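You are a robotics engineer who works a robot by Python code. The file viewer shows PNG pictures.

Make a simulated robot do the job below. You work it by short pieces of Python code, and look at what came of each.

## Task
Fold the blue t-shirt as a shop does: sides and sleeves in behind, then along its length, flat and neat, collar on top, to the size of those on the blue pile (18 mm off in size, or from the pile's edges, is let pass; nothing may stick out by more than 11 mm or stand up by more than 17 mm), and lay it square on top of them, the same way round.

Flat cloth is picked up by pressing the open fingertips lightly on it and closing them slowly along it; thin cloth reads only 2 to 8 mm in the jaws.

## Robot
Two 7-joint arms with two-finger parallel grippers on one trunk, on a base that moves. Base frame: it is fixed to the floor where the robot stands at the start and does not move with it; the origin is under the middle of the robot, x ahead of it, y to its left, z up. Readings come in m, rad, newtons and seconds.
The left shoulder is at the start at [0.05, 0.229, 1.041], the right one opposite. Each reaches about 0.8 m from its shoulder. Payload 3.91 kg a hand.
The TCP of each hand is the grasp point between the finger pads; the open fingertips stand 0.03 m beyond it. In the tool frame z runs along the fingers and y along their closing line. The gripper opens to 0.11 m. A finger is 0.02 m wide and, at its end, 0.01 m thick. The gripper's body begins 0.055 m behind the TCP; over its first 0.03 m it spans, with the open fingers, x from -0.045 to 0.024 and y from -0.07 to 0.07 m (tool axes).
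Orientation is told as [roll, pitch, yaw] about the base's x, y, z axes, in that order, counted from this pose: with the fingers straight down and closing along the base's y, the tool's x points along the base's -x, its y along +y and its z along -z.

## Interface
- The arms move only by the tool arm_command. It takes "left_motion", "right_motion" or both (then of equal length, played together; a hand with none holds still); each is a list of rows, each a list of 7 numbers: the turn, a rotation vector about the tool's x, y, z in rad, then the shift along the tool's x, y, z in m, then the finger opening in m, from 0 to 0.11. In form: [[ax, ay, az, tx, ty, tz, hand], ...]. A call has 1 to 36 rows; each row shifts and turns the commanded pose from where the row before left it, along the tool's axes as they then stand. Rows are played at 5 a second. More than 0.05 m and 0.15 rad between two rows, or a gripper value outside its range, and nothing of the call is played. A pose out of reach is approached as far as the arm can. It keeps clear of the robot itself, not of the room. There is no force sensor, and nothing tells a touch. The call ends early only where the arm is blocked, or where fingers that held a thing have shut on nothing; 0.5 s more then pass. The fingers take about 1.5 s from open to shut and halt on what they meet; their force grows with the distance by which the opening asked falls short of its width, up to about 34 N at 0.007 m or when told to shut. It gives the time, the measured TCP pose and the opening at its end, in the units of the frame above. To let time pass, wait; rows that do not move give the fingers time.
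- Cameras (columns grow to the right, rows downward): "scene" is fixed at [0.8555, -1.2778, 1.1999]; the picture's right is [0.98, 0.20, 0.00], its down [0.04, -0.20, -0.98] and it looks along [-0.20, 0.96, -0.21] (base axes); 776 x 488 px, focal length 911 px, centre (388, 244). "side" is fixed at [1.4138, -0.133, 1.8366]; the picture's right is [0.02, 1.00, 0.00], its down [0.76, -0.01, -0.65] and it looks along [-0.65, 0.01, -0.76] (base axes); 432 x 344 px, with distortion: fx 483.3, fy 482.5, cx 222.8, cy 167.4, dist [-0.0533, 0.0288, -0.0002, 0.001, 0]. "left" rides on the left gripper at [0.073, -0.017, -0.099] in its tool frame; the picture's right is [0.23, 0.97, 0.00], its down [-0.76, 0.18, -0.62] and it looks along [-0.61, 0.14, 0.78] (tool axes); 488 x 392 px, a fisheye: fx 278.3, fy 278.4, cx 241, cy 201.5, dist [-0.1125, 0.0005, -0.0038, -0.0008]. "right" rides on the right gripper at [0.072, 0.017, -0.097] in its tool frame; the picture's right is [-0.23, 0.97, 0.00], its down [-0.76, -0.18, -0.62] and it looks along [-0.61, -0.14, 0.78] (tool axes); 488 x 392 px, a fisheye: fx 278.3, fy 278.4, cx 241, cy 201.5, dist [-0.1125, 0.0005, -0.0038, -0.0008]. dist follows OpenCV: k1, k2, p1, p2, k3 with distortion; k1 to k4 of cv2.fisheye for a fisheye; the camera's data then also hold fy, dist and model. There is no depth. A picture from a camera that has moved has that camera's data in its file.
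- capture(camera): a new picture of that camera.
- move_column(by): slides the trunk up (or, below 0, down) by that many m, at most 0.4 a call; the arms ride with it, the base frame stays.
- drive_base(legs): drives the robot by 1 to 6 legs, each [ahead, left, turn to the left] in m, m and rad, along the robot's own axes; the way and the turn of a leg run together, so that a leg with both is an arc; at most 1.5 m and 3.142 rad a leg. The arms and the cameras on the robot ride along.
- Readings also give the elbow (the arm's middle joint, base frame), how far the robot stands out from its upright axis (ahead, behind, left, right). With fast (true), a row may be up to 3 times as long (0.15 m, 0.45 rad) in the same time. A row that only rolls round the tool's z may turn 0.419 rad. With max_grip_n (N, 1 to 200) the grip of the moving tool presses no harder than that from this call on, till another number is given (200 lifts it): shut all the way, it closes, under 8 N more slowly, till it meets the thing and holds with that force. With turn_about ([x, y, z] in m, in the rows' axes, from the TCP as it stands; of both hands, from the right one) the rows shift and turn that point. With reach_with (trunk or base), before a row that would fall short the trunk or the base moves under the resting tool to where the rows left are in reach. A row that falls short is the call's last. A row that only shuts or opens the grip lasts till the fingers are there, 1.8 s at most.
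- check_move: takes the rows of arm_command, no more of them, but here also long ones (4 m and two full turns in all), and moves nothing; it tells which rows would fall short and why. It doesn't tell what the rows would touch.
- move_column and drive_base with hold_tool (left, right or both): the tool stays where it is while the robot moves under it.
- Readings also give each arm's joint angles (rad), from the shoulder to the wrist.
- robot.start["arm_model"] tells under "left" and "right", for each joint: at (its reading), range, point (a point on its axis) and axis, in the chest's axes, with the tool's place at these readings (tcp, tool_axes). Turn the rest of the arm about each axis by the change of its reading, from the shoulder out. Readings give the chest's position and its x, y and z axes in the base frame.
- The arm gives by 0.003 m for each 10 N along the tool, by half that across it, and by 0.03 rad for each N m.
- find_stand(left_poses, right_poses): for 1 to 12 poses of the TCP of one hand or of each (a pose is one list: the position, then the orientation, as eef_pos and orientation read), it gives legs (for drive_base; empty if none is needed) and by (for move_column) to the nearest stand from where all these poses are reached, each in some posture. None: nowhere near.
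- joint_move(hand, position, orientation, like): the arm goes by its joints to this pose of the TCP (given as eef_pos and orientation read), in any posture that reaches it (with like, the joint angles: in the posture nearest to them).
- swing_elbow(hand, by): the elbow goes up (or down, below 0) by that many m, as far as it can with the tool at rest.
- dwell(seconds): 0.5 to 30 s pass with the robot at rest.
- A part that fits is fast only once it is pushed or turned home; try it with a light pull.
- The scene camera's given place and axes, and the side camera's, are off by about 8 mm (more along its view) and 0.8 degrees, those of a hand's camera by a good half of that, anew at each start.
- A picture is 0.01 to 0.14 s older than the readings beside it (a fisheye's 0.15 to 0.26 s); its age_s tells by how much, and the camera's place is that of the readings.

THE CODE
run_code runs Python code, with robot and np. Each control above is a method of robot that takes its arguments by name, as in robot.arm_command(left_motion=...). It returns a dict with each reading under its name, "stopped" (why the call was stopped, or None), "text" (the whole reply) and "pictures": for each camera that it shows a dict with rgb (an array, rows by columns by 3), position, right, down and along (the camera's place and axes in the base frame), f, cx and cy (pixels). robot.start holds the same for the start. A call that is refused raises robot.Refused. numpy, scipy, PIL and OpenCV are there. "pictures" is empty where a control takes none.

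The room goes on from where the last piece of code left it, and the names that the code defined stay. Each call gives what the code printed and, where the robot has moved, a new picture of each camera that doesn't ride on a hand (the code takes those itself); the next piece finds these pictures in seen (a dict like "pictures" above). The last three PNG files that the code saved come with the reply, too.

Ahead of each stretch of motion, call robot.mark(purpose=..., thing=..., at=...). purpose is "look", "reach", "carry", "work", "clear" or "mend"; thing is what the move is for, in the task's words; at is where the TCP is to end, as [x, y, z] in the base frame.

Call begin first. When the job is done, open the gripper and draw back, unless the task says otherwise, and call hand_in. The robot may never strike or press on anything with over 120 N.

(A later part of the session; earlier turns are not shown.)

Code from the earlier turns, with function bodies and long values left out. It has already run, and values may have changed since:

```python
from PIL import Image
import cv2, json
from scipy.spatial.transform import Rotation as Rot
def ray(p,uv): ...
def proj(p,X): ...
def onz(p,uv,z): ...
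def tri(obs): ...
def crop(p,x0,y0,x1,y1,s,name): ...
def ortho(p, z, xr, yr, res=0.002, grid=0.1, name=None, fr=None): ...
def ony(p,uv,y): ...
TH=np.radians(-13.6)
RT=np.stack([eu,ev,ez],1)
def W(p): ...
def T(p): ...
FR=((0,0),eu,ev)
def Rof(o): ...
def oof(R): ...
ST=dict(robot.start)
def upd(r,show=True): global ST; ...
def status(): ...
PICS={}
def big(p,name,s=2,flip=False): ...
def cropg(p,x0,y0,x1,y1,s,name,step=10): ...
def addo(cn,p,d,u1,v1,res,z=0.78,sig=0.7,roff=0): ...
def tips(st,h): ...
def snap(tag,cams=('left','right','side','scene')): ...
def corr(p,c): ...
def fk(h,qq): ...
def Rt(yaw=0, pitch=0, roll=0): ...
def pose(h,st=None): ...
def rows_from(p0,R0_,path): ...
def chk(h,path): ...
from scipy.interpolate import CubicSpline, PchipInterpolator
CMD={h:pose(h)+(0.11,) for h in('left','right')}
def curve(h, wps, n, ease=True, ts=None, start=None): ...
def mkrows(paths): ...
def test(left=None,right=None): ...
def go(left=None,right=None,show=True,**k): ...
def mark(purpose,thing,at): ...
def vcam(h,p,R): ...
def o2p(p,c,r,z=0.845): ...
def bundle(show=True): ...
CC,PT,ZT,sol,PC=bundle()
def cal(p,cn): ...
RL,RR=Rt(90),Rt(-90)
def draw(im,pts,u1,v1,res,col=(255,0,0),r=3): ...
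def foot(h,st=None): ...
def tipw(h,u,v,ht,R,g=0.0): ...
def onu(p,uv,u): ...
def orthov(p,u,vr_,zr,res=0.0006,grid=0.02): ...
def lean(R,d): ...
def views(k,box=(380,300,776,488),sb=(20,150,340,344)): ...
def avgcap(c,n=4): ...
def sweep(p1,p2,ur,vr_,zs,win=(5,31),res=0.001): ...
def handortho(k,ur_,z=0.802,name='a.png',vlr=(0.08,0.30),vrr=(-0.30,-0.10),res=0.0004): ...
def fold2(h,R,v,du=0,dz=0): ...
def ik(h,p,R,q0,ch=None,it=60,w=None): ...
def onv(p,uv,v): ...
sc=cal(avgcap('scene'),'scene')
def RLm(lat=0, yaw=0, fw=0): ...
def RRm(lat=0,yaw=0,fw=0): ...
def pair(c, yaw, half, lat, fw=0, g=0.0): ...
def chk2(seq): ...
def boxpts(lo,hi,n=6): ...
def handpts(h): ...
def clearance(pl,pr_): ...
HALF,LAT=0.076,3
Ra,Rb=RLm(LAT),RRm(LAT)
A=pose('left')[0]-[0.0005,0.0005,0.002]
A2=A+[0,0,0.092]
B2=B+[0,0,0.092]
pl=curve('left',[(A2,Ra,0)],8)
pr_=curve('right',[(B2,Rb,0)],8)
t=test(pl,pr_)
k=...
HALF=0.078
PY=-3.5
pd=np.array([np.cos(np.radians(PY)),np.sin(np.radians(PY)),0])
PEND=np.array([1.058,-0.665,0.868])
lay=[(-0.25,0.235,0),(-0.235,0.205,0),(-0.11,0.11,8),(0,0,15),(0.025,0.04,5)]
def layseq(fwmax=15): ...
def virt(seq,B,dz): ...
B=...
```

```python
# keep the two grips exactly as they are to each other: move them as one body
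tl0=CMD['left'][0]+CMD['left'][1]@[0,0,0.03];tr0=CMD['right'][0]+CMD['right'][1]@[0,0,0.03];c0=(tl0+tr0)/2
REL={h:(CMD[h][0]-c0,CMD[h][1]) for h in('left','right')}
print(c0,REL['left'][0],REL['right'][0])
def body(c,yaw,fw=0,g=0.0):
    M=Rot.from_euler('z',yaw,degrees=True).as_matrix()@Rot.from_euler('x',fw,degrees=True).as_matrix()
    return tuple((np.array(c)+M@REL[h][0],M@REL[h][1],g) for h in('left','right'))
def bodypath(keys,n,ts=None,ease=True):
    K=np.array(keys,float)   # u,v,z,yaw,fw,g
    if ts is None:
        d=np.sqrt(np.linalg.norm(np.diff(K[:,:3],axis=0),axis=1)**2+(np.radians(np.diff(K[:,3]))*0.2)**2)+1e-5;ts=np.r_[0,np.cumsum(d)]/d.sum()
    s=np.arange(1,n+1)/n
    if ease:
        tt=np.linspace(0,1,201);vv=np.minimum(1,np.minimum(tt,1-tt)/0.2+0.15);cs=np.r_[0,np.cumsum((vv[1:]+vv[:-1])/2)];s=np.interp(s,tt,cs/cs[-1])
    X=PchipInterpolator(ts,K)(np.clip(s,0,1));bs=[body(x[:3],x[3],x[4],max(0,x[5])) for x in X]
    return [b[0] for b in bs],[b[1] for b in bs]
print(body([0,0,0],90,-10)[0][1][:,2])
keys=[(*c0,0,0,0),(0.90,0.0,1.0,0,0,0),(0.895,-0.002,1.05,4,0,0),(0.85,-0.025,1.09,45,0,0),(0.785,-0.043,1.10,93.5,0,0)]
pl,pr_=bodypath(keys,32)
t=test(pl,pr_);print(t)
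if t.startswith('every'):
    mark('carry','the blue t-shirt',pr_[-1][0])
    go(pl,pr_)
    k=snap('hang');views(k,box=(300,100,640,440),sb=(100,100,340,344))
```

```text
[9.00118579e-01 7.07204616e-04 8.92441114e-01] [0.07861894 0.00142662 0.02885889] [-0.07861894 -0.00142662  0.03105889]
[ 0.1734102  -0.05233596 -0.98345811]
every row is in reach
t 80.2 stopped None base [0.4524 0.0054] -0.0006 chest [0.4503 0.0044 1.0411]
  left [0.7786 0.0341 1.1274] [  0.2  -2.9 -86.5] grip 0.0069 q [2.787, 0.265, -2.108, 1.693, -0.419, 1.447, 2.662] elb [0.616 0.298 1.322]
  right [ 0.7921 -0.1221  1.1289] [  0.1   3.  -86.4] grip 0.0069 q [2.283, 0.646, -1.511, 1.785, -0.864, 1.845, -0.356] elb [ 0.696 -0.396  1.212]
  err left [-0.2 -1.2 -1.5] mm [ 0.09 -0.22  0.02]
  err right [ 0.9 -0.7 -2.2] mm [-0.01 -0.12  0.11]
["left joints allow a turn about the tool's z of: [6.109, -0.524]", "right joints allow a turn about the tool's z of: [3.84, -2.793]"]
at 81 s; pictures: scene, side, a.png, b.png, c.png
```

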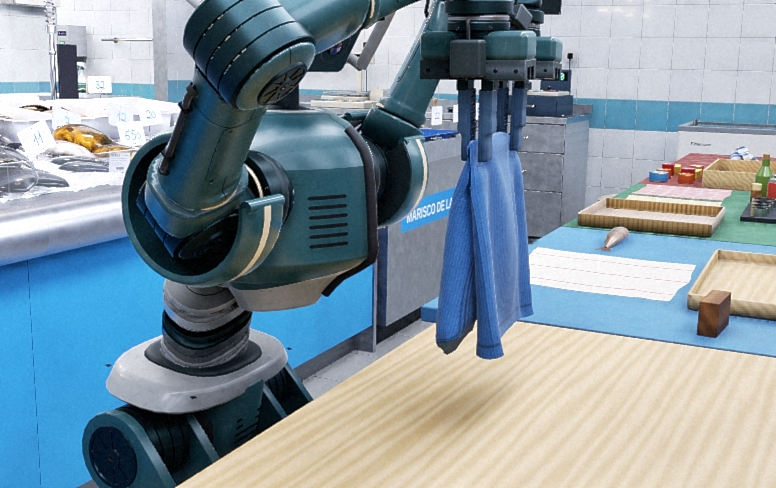

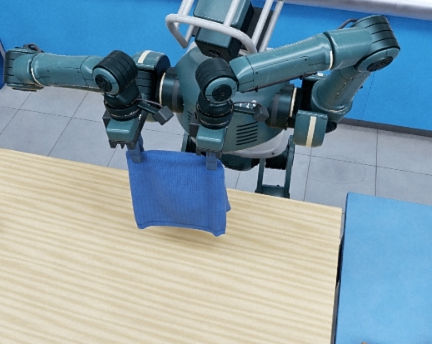

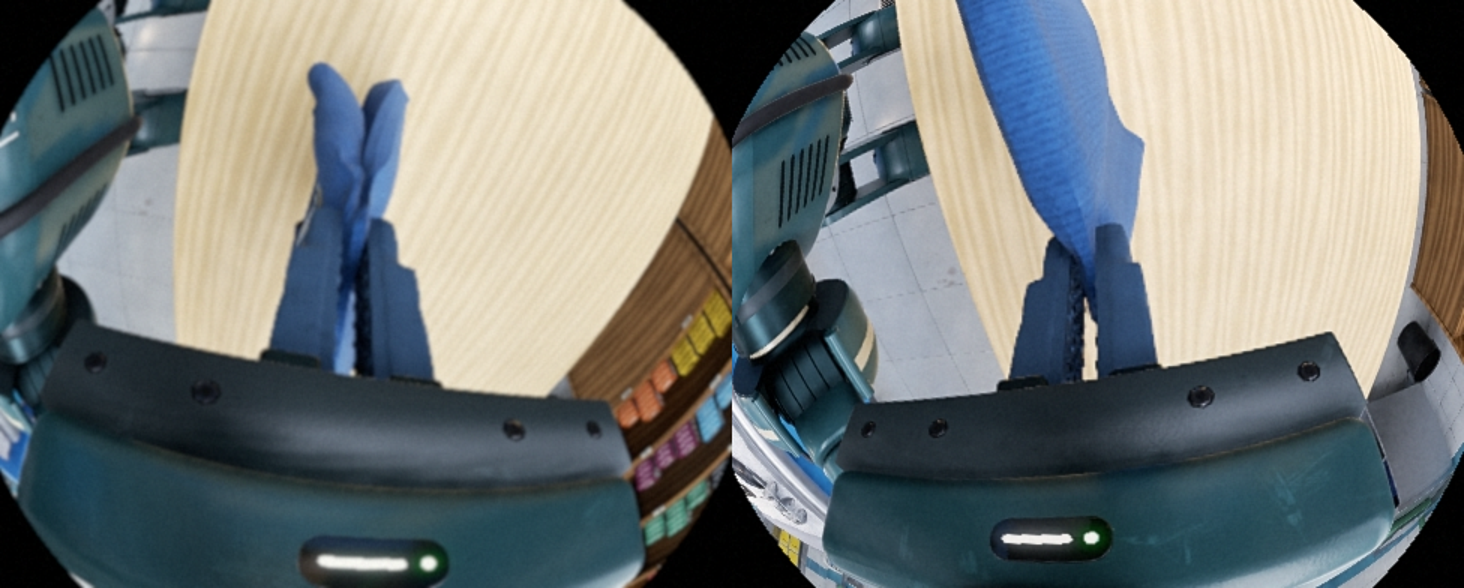

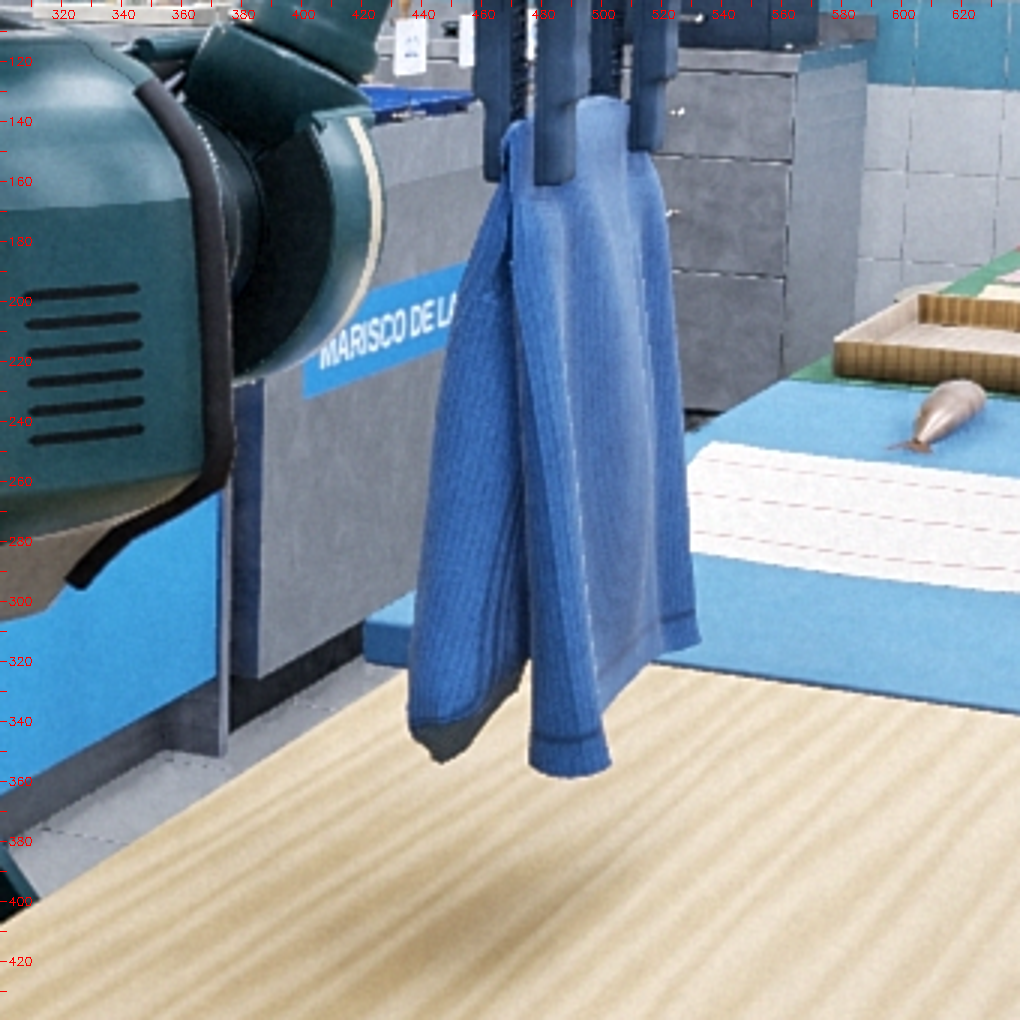

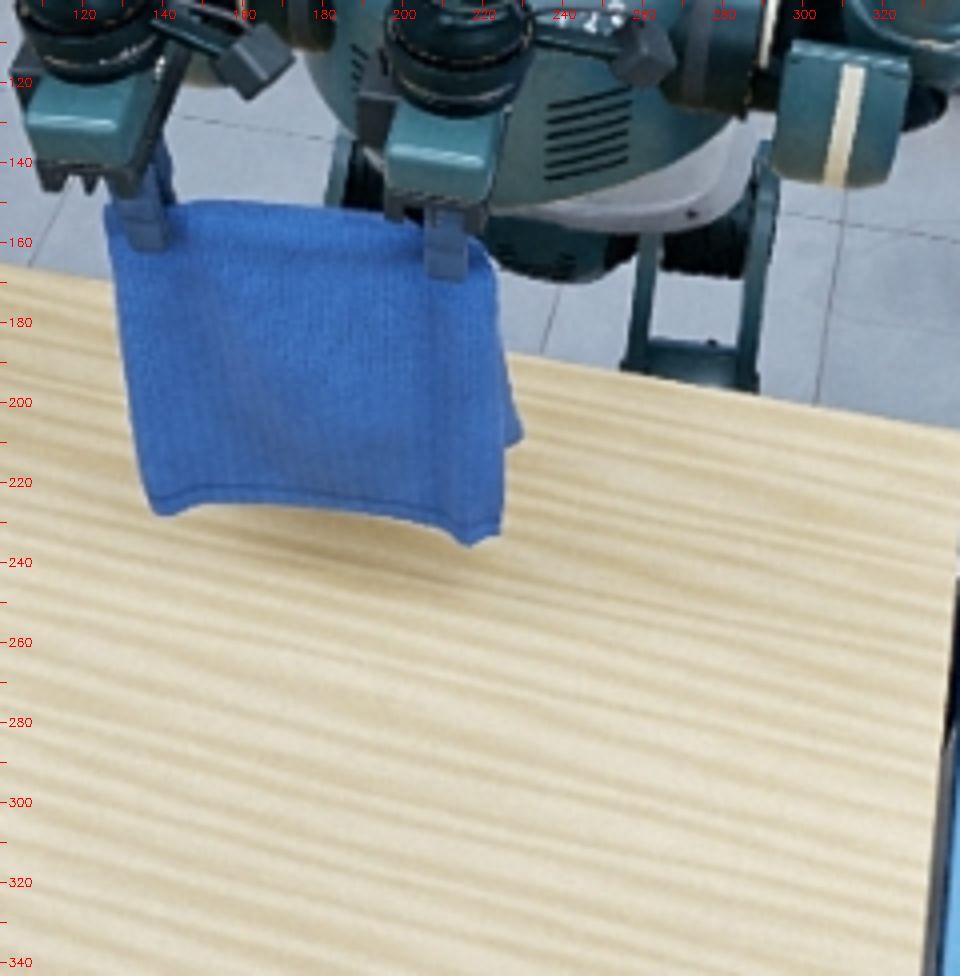

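```python
sd=cal(k['side'],'side');sc=cal(k['scene'],'scene')
for nm,a,b in [('hem right',(498,357),(139,228.5)),('hem left',(532,314),(217,236.5))]:
    X,e=tri([(sc,a),(sd,b)]);print(nm,T(X).round(3),e)
print('neck R',onv(sc,(446,354),-0.10).round(3),'shoulder R',onv(sc,(437,341),-0.14).round(3),'hem side',onv(sc,[(476,354),(502,355)],-0.14).round(3))
low=onv(sc,(446,354),-0.10)[0,2]
if low>0.858:
    mark('carry','the blue t-shirt to the blue pile',[0.83,-0.73,1.13])
    b0=np.array(ST['robot x, y, heading'])
    r=upd(robot.drive_base(legs=[[0.09,-0.555,float(np.radians(-7))]]))
    def rebase(b0,b1):
        p0=T([b0[0],b0[1],0]);p1=T([b1[0],b1[1],0]);M=Rot.from_euler('z',b1[2]-b0[2]).as_matrix()
        for h in CMD: CMD[h]=(M@(CMD[h][0]-p0)+p1,M@CMD[h][1],CMD[h][2])
    rebase(b0,np.array(ST['robot x, y, heading']))
    for h in CMD: print(h,((pose(h)[0]-CMD[h][0])*1000).round(1))
    k=snap('atpile');big(k['left'],'a.png');big(k['right'],'b.png')
```

```text
hem right [ 0.832 -0.137  0.891] [array([0.5, 0.4]), array([ 0. , -0.3])]
hem left [0.814 0.047 0.891] [array([0.3, 0.2]), array([ 0. , -0.2])]
neck R [[ 0.757 -0.1    0.873]] shoulder R [[ 0.761 -0.14   0.9  ]] hem side [[ 0.807 -0.14   0.892]
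 [ 0.837 -0.14   0.895]]
t 87.7 stopped stopped in leg 1: the robot was blocked (the scanner: something stands in the base's way); the commanded pose is now the measured one base [ 0.4795 -0.2304] -0.0526 chest [ 0.4819 -0.2311  1.041 ]
  left [ 0.8109 -0.2184  1.1272] [  0.2  -2.9 -89.6] grip 0.0069 q [2.787, 0.265, -2.107, 1.695, -0.419, 1.447, 2.662] elb [0.663 0.053 1.322]
  right [ 0.8165 -0.3751  1.1295] [  0.1   2.9 -89.5] grip 0.0069 q [2.283, 0.644, -1.51, 1.784, -0.864, 1.845, -0.354] elb [ 0.706 -0.643  1.212]
left [ 3.9 -1.  -1.7]
right [ 5.2 -0.5 -1.6]
at 88 s; pictures: scene, side, a.png, b.png
```

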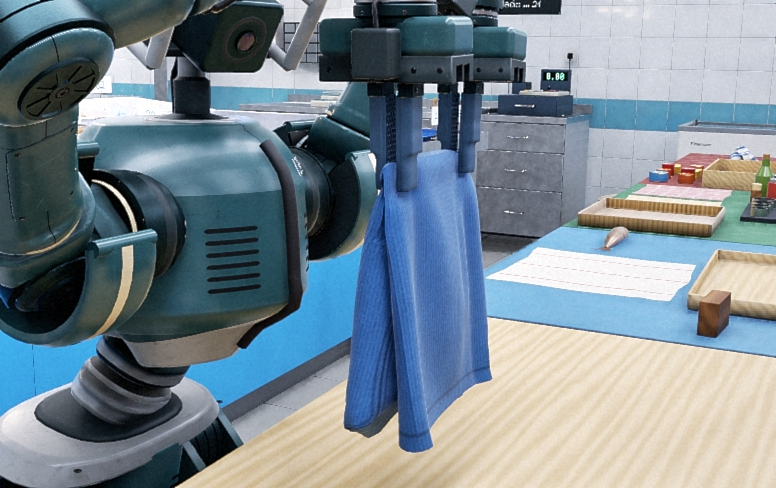

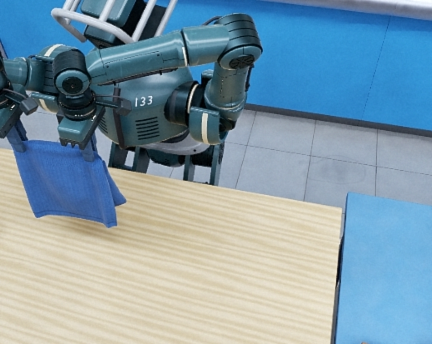

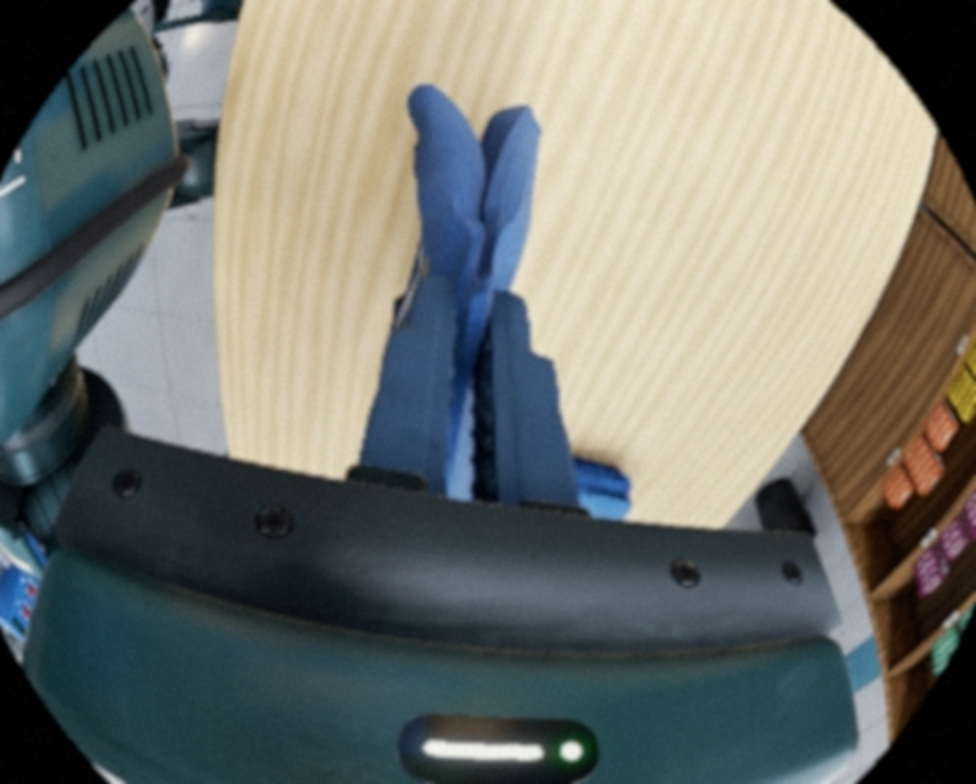

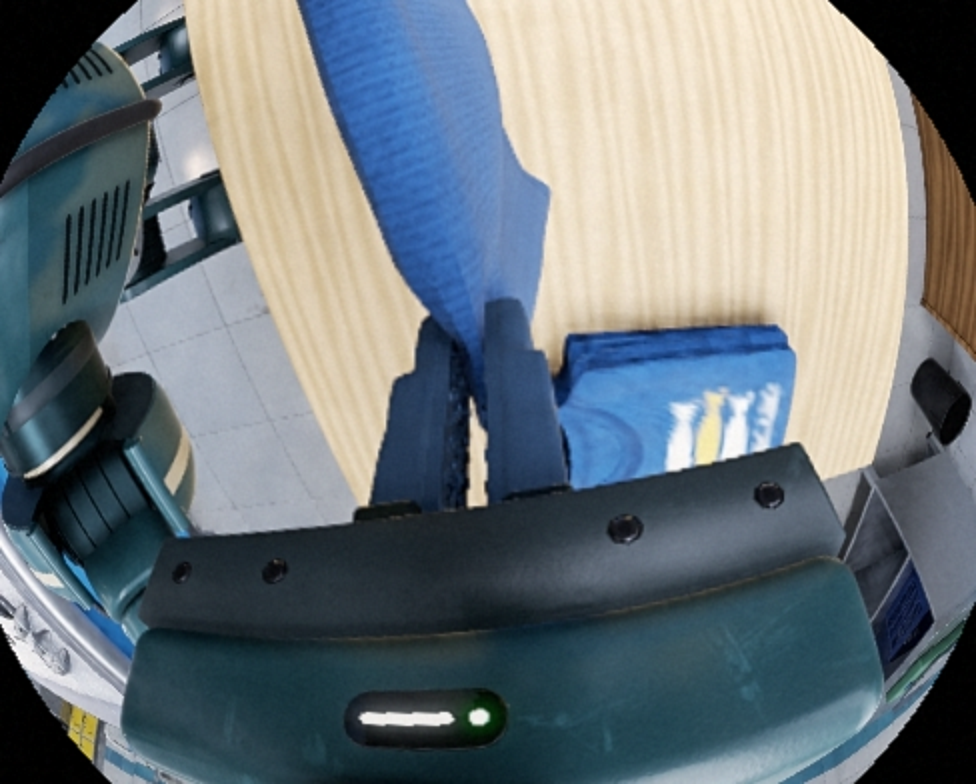

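```python
print(r['text'])
for h in CMD: CMD[h]=pose(h)+(0.0,)
def fs(seq):
    f=lambda x:[float(v) for v in list(W(x[0]))+list(oof(RT@x[1]))]
    r=robot.find_stand(left_poses=[f(s[0]) for s in seq],right_poses=[f(s[1]) for s in seq]);return {k_:v for k_,v in r.items() if k_!='pictures'}
for fw in(0,15):
    sq=[body(PEND+pd*s+[0,0,z],90+PY,-f*fw/15) for s,z,f in lay[:4]]
    print(fw,fs(sq))
cropg(k['scene'],0,280,330,488,4,'a.png');cropg(k['right'],0,0,200,300,4,'b.png')
```

```text
clock: 87.7
left_eef_pos: [0.7368, -0.403, 1.1272]
left_orientation: [0.004, -0.051, -1.801]
left_grip_width: 0.0069
left_joint angles: [2.787, 0.265, -2.107, 1.695, -0.419, 1.447, 2.662]
left_elbow: [0.6568, -0.1039, 1.3221]
right_eef_pos: [0.7054, -0.5566, 1.1295]
right_orientation: [0.002, 0.051, -1.8]
right_grip_width: 0.0069
right_joint angles: [2.283, 0.644, -1.51, 1.784, -0.864, 1.845, -0.354]
right_elbow: [0.5349, -0.7909, 1.2119]
trunk travel left (down, up): [-0.261, 0.242]
robot x, y, heading: [0.4119, -0.3367, -0.29]
stands out: [0.4, 0.3, 0.36, 0.46]
chest position: [0.4141, -0.3379, 1.041]
chest axes: [[0.9577, -0.2879, 0.0], [0.2879, 0.9577, 0.0], [0.0, 0.0, 1.0]]
stopped in leg 1: the robot was blocked (the scanner: something stands in the base's way); the commanded pose is now the measured one
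0 {'stopped': None, 'text': 'legs: None\nby: None', 'legs': None, 'by': None}
15 {'stopped': None, 'text': 'legs: None\nby: None', 'legs': None, 'by': None}
at 88 s; pictures: scene, side, a.png, b.png
```

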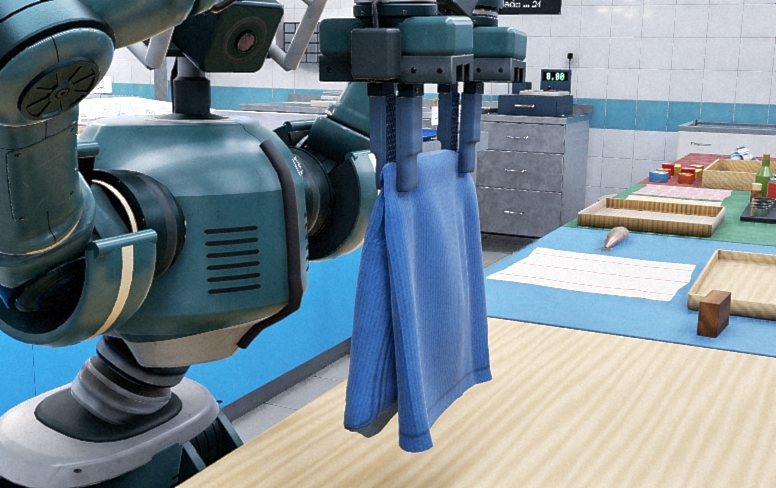

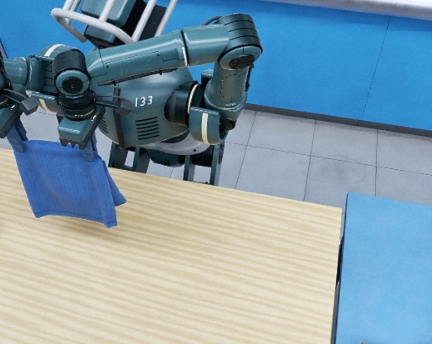

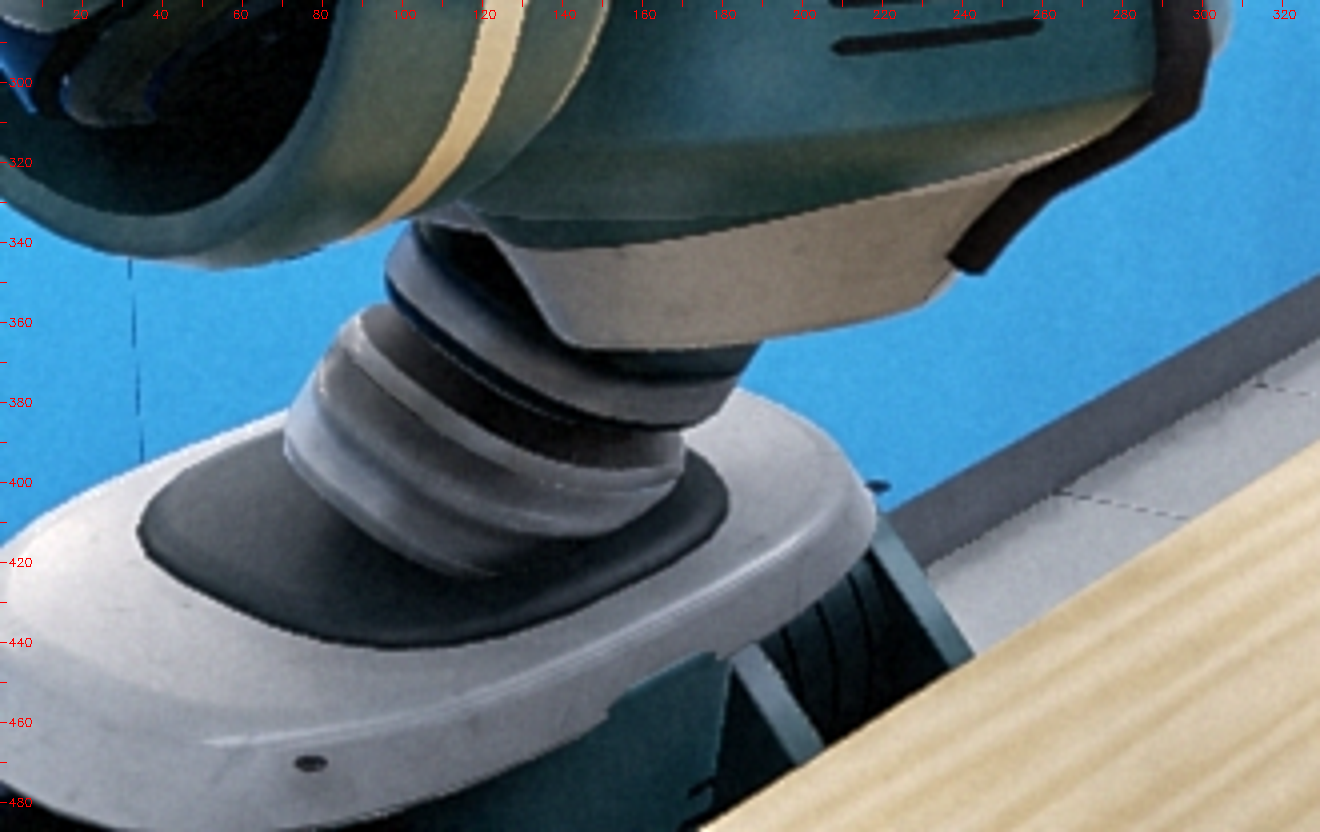

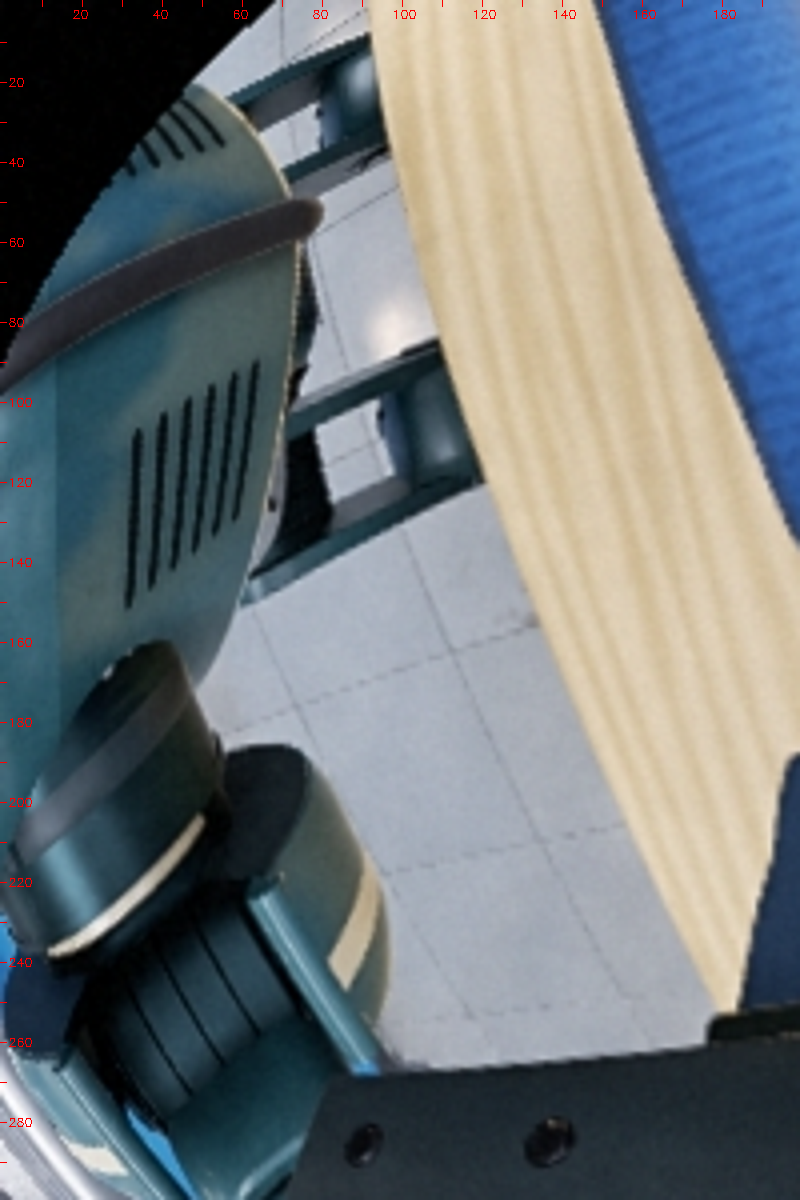

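```python
def endof(legs):
    x,y,th=ST['robot x, y, heading']
    for a,l,t in legs:
        s=np.sinc(t/2/np.pi);c,sn=np.cos(th+t/2),np.sin(th+t/2);x+=s*(a*c-l*sn);y+=s*(a*sn+l*c);th+=t
    return T([x,y,0])[:2].round(3),round(np.degrees(th-TH),1)
def ask(seq,tag=''):
    r=fs(seq);print(tag,r['legs'],r['by'],endof(r['legs']) if r['legs'] else '')
for fw in(0,-10,-20,-30): ask([body(PEND,90+PY,-fw)],'end tilt %d'%fw)
for u in(0.85,0.95,1.0): ask([body([u,-0.66,0.87],90+PY,0)],'u %.2f'%u)
f=lambda p,R:[float(v) for v in list(W(p))+list(oof(RT@R))]
for u,v in[(1.12,-0.3),(1.14,-0.3),(1.17,-0.3),(1.2,-0.3),(1.25,-0.3),(1.06,-0.75),(1.10,-0.75)]:
    r=robot.find_stand(right_poses=[f([u,v,0.87],RR)]);print(u,v,r['legs'],r['by'],endof(r['legs']) if r['legs'] else '')
```

```text
end tilt 0 [[0.45, -0.825, 0.0], [0.0, 0.0, 1.047]] 0.1 (array([ 0.885, -1.078]), np.float64(57.0))
end tilt -10 [[0.975, -0.225, 0.0]] 0.1 (array([ 1.441, -0.506]), np.float64(-3.0))
end tilt -20 [[0.975, -0.225, 0.0]] 0.0 (array([ 1.441, -0.506]), np.float64(-3.0))
end tilt -30 [[0.975, -0.225, 0.0]] 0.0 (array([ 1.441, -0.506]), np.float64(-3.0))
u 0.85 [[-0.075, -0.3, 0.0]] 0.0 (array([ 0.389, -0.526]), np.float64(-3.0))
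u 0.95 [[0.45, -0.825, 0.0], [0.0, 0.0, 1.047]] 0.0 (array([ 0.885, -1.078]), np.float64(57.0))
u 1.00 [[0.525, -0.825, 0.0], [0.0, 0.0, 1.047]] 0.0 (array([ 0.96 , -1.082]), np.float64(57.0))
1.12 -0.3 [[-0.075, -0.075, 0.0], [0.0, 0.0, 1.571]] 0.0 (array([ 0.401, -0.301]), np.float64(87.0))
1.14 -0.3 [[-0.075, -0.075, 0.0], [0.0, 0.0, 1.571]] 0.0 (array([ 0.401, -0.301]), np.float64(87.0))
1.17 -0.3 [[0.975, 0.075, 0.0]] 0.0 (array([ 1.457, -0.207]), np.float64(-3.0))
1.2 -0.3 [[0.975, 0.075, 0.0]] 0.0 (array([ 1.457, -0.207]), np.float64(-3.0))
1.25 -0.3 [[0.975, 0.075, 0.0]] 0.0 (array([ 1.457, -0.207]), np.float64(-3.0))
1.06 -0.75 [[-0.075, -0.225, 0.0], [0.0, 0.0, 0.524]] 0.0 (array([ 0.393, -0.451]), np.float64(27.0))
1.1 -0.75 [[0.975, 0.0, 0.0]] 0.0 (array([ 1.453, -0.282]), np.float64(-3.0))
at 88 s; pictures: scene, side
```

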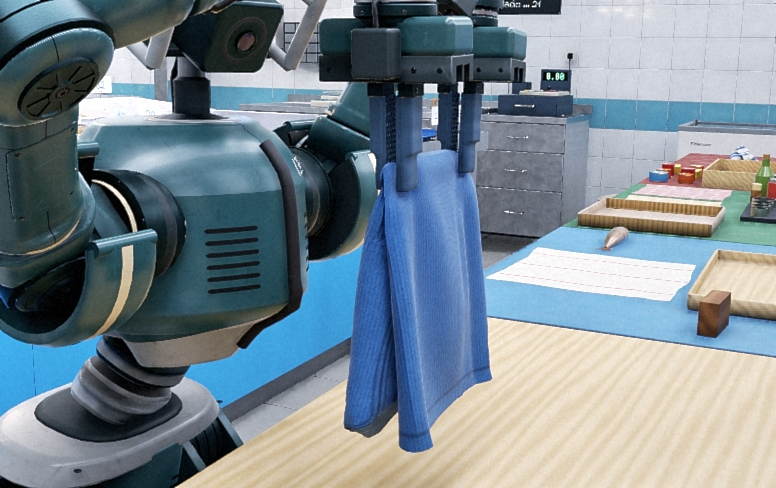

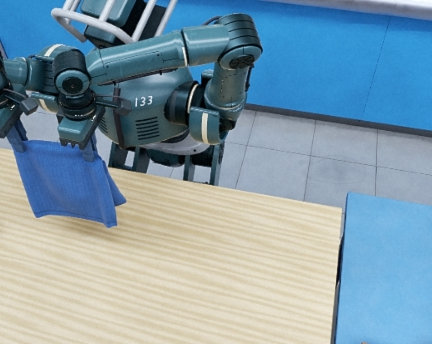

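```python
def legto(u,v,hd):
    b=np.array(ST['robot x, y, heading']);p=T([b[0],b[1],0]);h0=b[2]-TH;t=np.radians(hd)-h0
    d=Rot.from_euler('z',-(h0+t/2)).as_matrix()@(np.array([u,v,0])-p)/np.sinc(t/2/np.pi);return [float(d[0]),float(d[1]),float(t)]
lg=legto(0.468,-0.585,-5);print(lg)
mark('carry','the blue t-shirt to the blue pile',[0.79,-0.74,1.13])
b0=np.array(ST['robot x, y, heading'])
r=upd(robot.drive_base(legs=[lg]))
rebase(b0,np.array(ST['robot x, y, heading']))
for h in CMD: print(h,((pose(h)[0]-CMD[h][0])*1000).round(1))
k=snap('atpile2');big(k['left'],'a.png');big(k['right'],'b.png')
```

```text
[0.013289808044751978, -0.35455169097500017, -0.03463124087094531]
t 94.8 stopped stopped in leg 1: the robot was blocked (the scanner: something stands in the base's way); the commanded pose is now the measured one base [ 0.4772 -0.5189] -0.0726 chest [ 0.4742 -0.5154  1.0411]
  left [ 0.8031 -0.5094  1.1272] [  0.2  -2.9 -90.8] grip 0.0069 q [2.787, 0.265, -2.107, 1.695, -0.419, 1.447, 2.662] elb [ 0.661 -0.235  1.322]
  right [ 0.8057 -0.6664  1.1296] [  0.1   2.9 -90.6] grip 0.0069 q [2.283, 0.644, -1.51, 1.784, -0.864, 1.845, -0.354] elb [ 0.689 -0.932  1.212]
left [-5.6  4.2  0. ]
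right [-5.5  3.9  0.1]
at 95 s; pictures: scene, side, a.png, b.png
```

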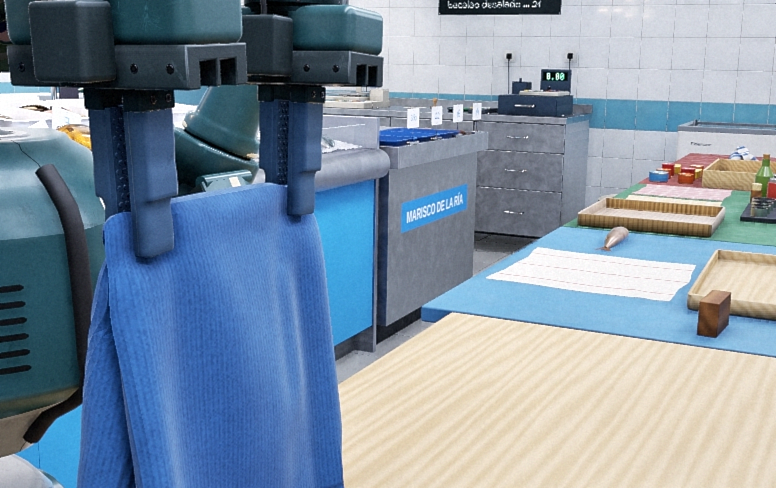

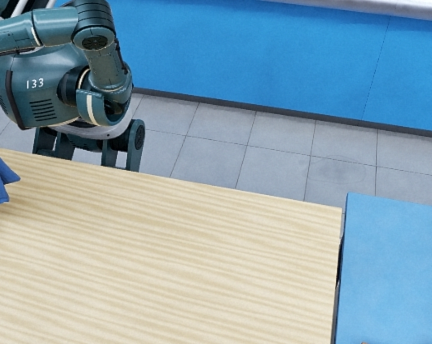

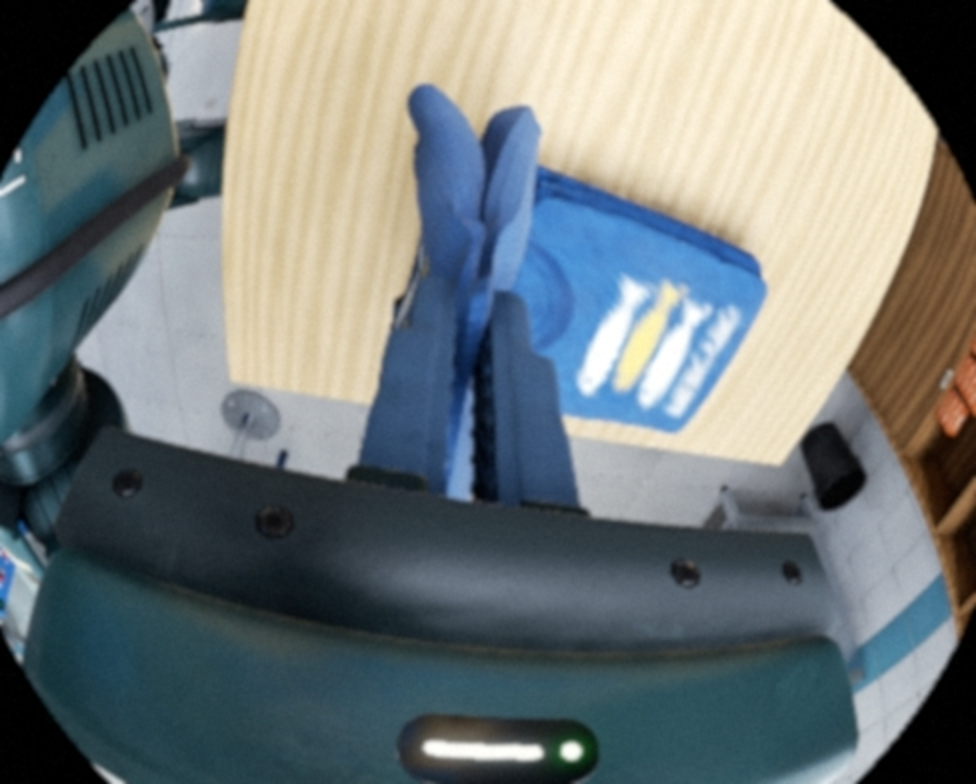

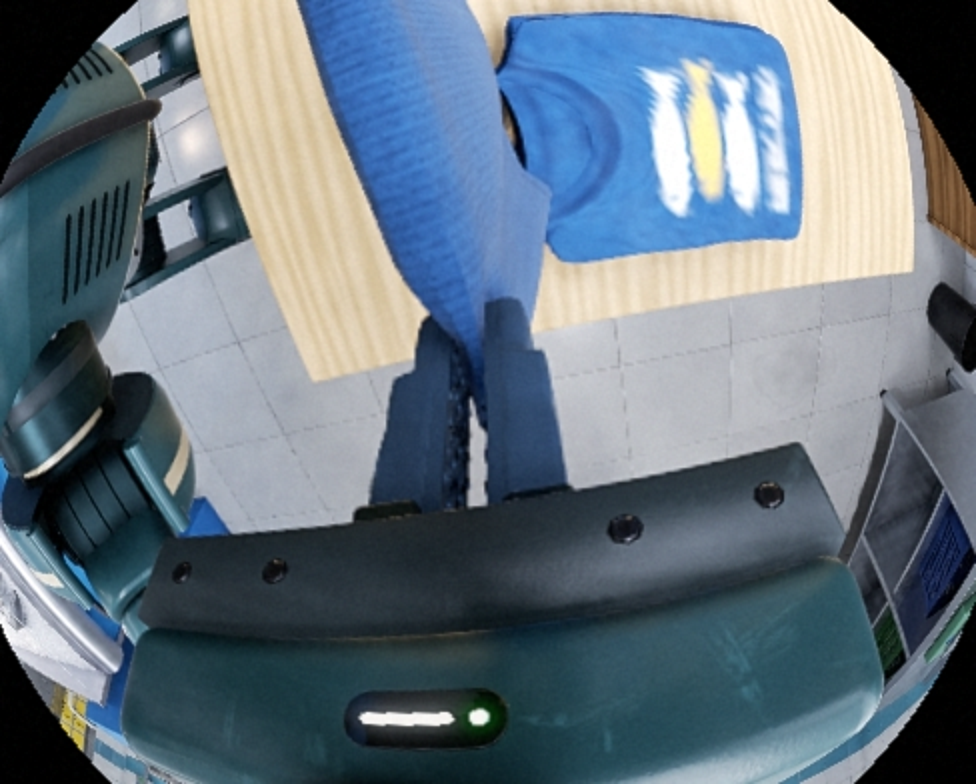

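```python
for h in CMD: CMD[h]=pose(h)+(0.0,)
lc=cal(avgcap('left'),'left');rc=cal(avgcap('right'),'right');k['leftavg']=lc;k['rightavg']=rc
a=ortho(lc,0.845,(0.78,1.12),(-0.80,-0.52),res=0.0004,fr=FR,grid=0.02);b=ortho(rc,0.845,(0.78,1.12),(-0.80,-0.52),res=0.0004,fr=FR,grid=0.02)
Image.fromarray(np.hstack([a,b])).save('a.png')
a=ortho(cal(PICS['pile']['right'],'right'),0.845,(0.78,1.12),(-0.80,-0.52),res=0.0004,fr=FR,grid=0.02);b=ortho(cal(PICS['atpile']['right'],'right'),0.845,(0.78,1.12),(-0.80,-0.52),res=0.0004,fr=FR,grid=0.02)
Image.fromarray(np.hstack([a,b])).save('b.png')
def shift(p1,p2,z,ur_=(0.90,1.07),vr_=(-0.745,-0.59)):
    a=ortho(p1,z,ur_,vr_,res=0.0005,fr=FR,grid=0)[...,0].astype(np.float32);b=ortho(p2,z,ur_,vr_,res=0.0005,fr=FR,grid=0)[...,0].astype(np.float32)
    m=cv2.matchTemplate(a,b[30:-30,30:-30],cv2.TM_CCOEFF_NORMED);_,mv,_,l=cv2.minMaxLoc(m);return round(mv,3),(-(np.array(l)-30)*0.5)[::-1]
for z in(0.835,0.84,0.845,0.85,0.855): print(z,shift(lc,rc,z),shift(cal(PICS['pile']['right'],'right'),rc,z))
print('table corners',T(onz(rc,np.array([(313,382),(913,271)])/2-0.25,ZT)).round(4),T(onz(lc,np.array([(230,380),(783,465)])/2-0.25,ZT)).round(4),PT['T2'])
```

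```text
0.835 (0.988, array([ 1.5, -1.5])) (0.978, array([12.5, -4.5]))
0.84 (0.987, array([1., 1.])) (0.978, array([10. , -2.5]))
0.845 (0.987, array([0.5, 3. ])) (0.977, array([ 7.5, -0.5]))
0.85 (0.987, array([0., 5.])) (0.978, array([5. , 1.5]))
0.855 (0.987, array([-0.5,  7. ])) (0.979, array([2.5, 4. ]))
table corners [[ 0.5877 -0.8354  0.7946]
 [ 1.2824 -0.8329  0.7946]] [[ 0.5896 -0.8286  0.7946]
 [ 1.2823 -0.8221  0.7946]] [ 0.59194892 -0.83312607  0.79461462]
at 95 s; pictures: a.png, b.png
```

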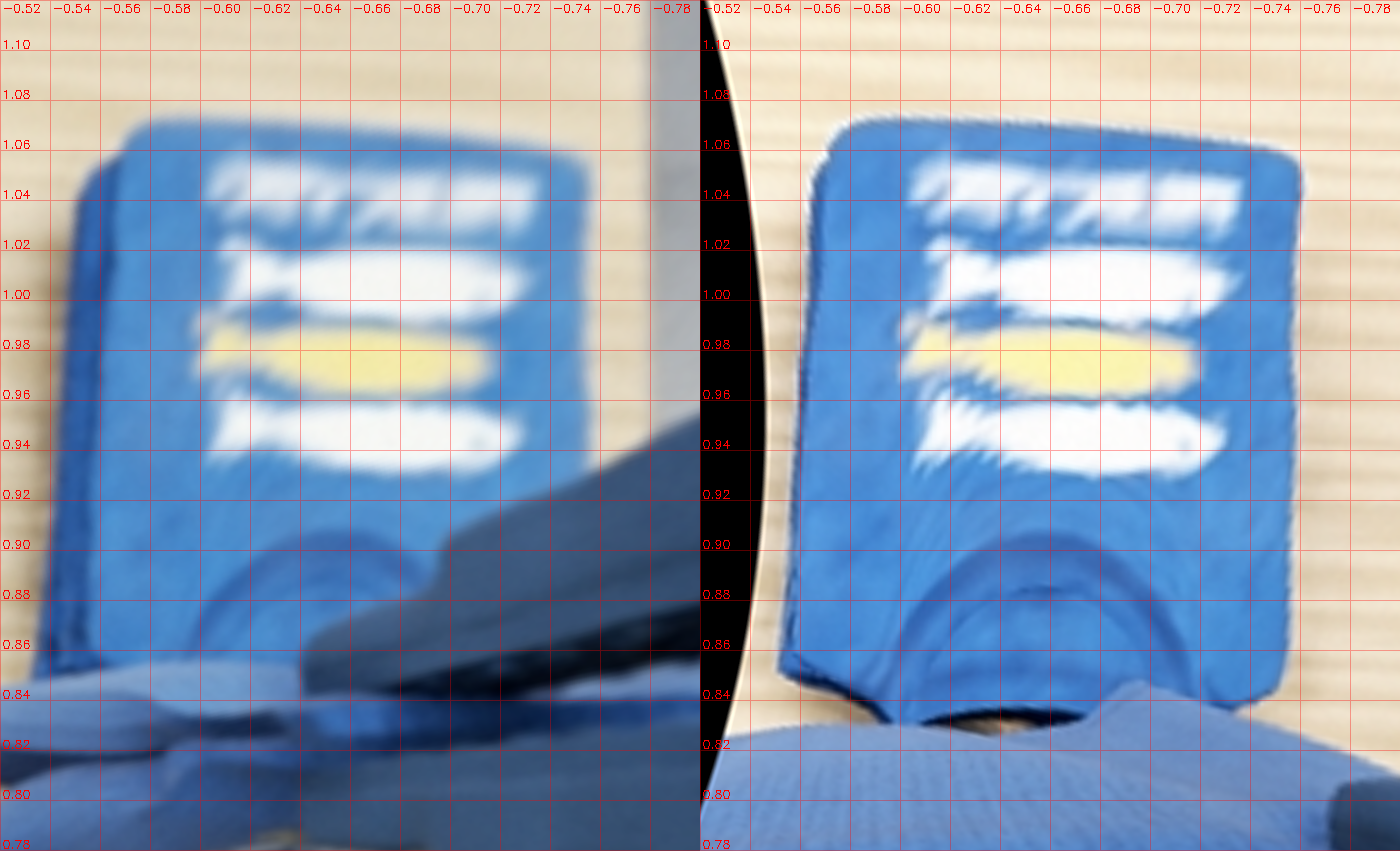

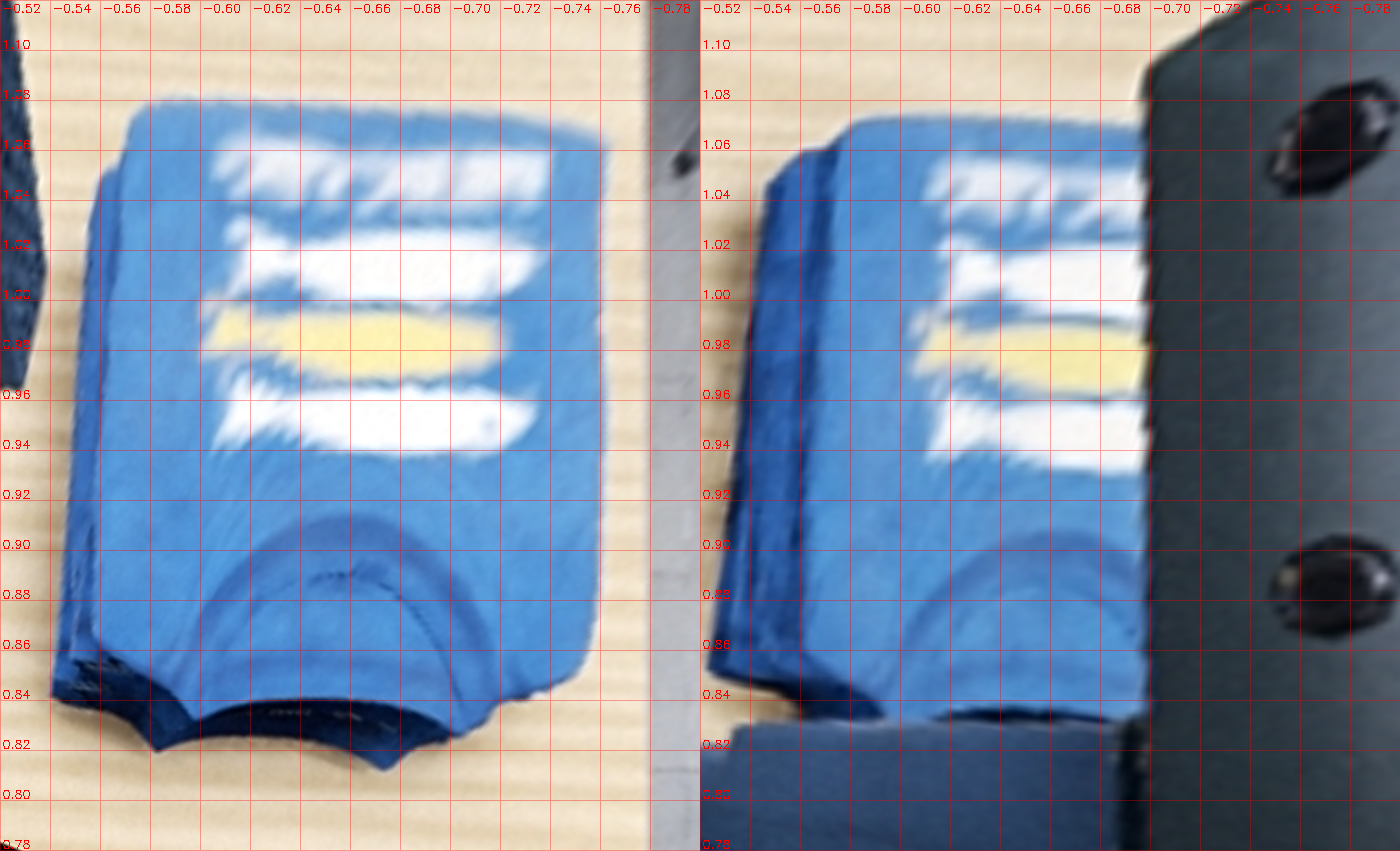

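```python
tl0=CMD['left'][0]+CMD['left'][1]@[0,0,0.03];tr0=CMD['right'][0]+CMD['right'][1]@[0,0,0.03];cn=(tl0+tr0)/2
yaw0=np.degrees(np.arctan2(*(tl0-tr0)[[1,0]])-np.arctan2(*(REL['left'][0]-REL['right'][0])[[1,0]]))
print(cn,yaw0,[(x[0]-CMD[h][0]).round(4) for x,h in zip(body(cn,yaw0),('left','right'))])
PY=-3.3;pd=np.array([np.cos(np.radians(PY)),np.sin(np.radians(PY)),0]);YW=90+PY
PEND=np.array([1.051,-0.6615,0.0])
def on(s,z,fw=0,g=0): p=PEND+pd*s;return (p[0],p[1],z,YW,fw,g)
keysA=[(*cn,yaw0,0,0),on(-0.245,1.078),on(-0.232,1.05,1),on(-0.17,1.0,5)]
keysB=[on(-0.17,1.0,5),on(-0.06,0.912,8),on(-0.02,0.885,6),on(0,0.876,4)]
print(chk2([body(x[:3],x[3],x[4]) for x in keysA[1:]+keysB[1:]]))
pl,pr_=bodypath(keysA,14)
t=test(pl,pr_);print(t)
if t.startswith('every'):
    mark('carry','the blue t-shirt onto the blue pile',[1.046,-0.74,0.90])
    go(pl,pr_)
    k=snap('lay3a',('left','right','scene'));big(k['left'],'a.png');big(k['right'],'b.png')
```

```text
[ 0.80446089 -0.58793683  1.09843908] 89.9154463423281 [array([0.    , 0.0001, 0.0001]), array([ 0.0001, -0.0001, -0.0001])]
every row is in reach
every row is in reach
t 98.2 stopped None base [ 0.4772 -0.5189] -0.0726 chest [ 0.4741 -0.5156  1.0419]
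  left [ 0.887  -0.5733  1.0291] [ -5.1  -2.8 -93. ] grip 0.0069 q [2.442, 0.031, -2.18, 1.424, -0.487, 1.342, 2.546] elb [ 0.749 -0.314  1.272]
  right [ 0.881  -0.7305  1.0308] [ -5.    2.8 -93.8] grip 0.0069 q [2.042, 0.756, -1.627, 1.719, -1.086, 1.787, -0.565] elb [ 0.705 -0.961  1.15 ]
  err left [ 0.1 -0.   0.2] mm [0.19 0.08 0.01]
  err right [ 0.1 -0.1 -0. ] mm [-0.18 -0.01 -0.27]
["left joints allow a turn about the tool's z of: [5.934, -0.698]", "right joints allow a turn about the tool's z of: [4.014, -2.443]"]
at 99 s; pictures: scene, side, a.png, b.png
```

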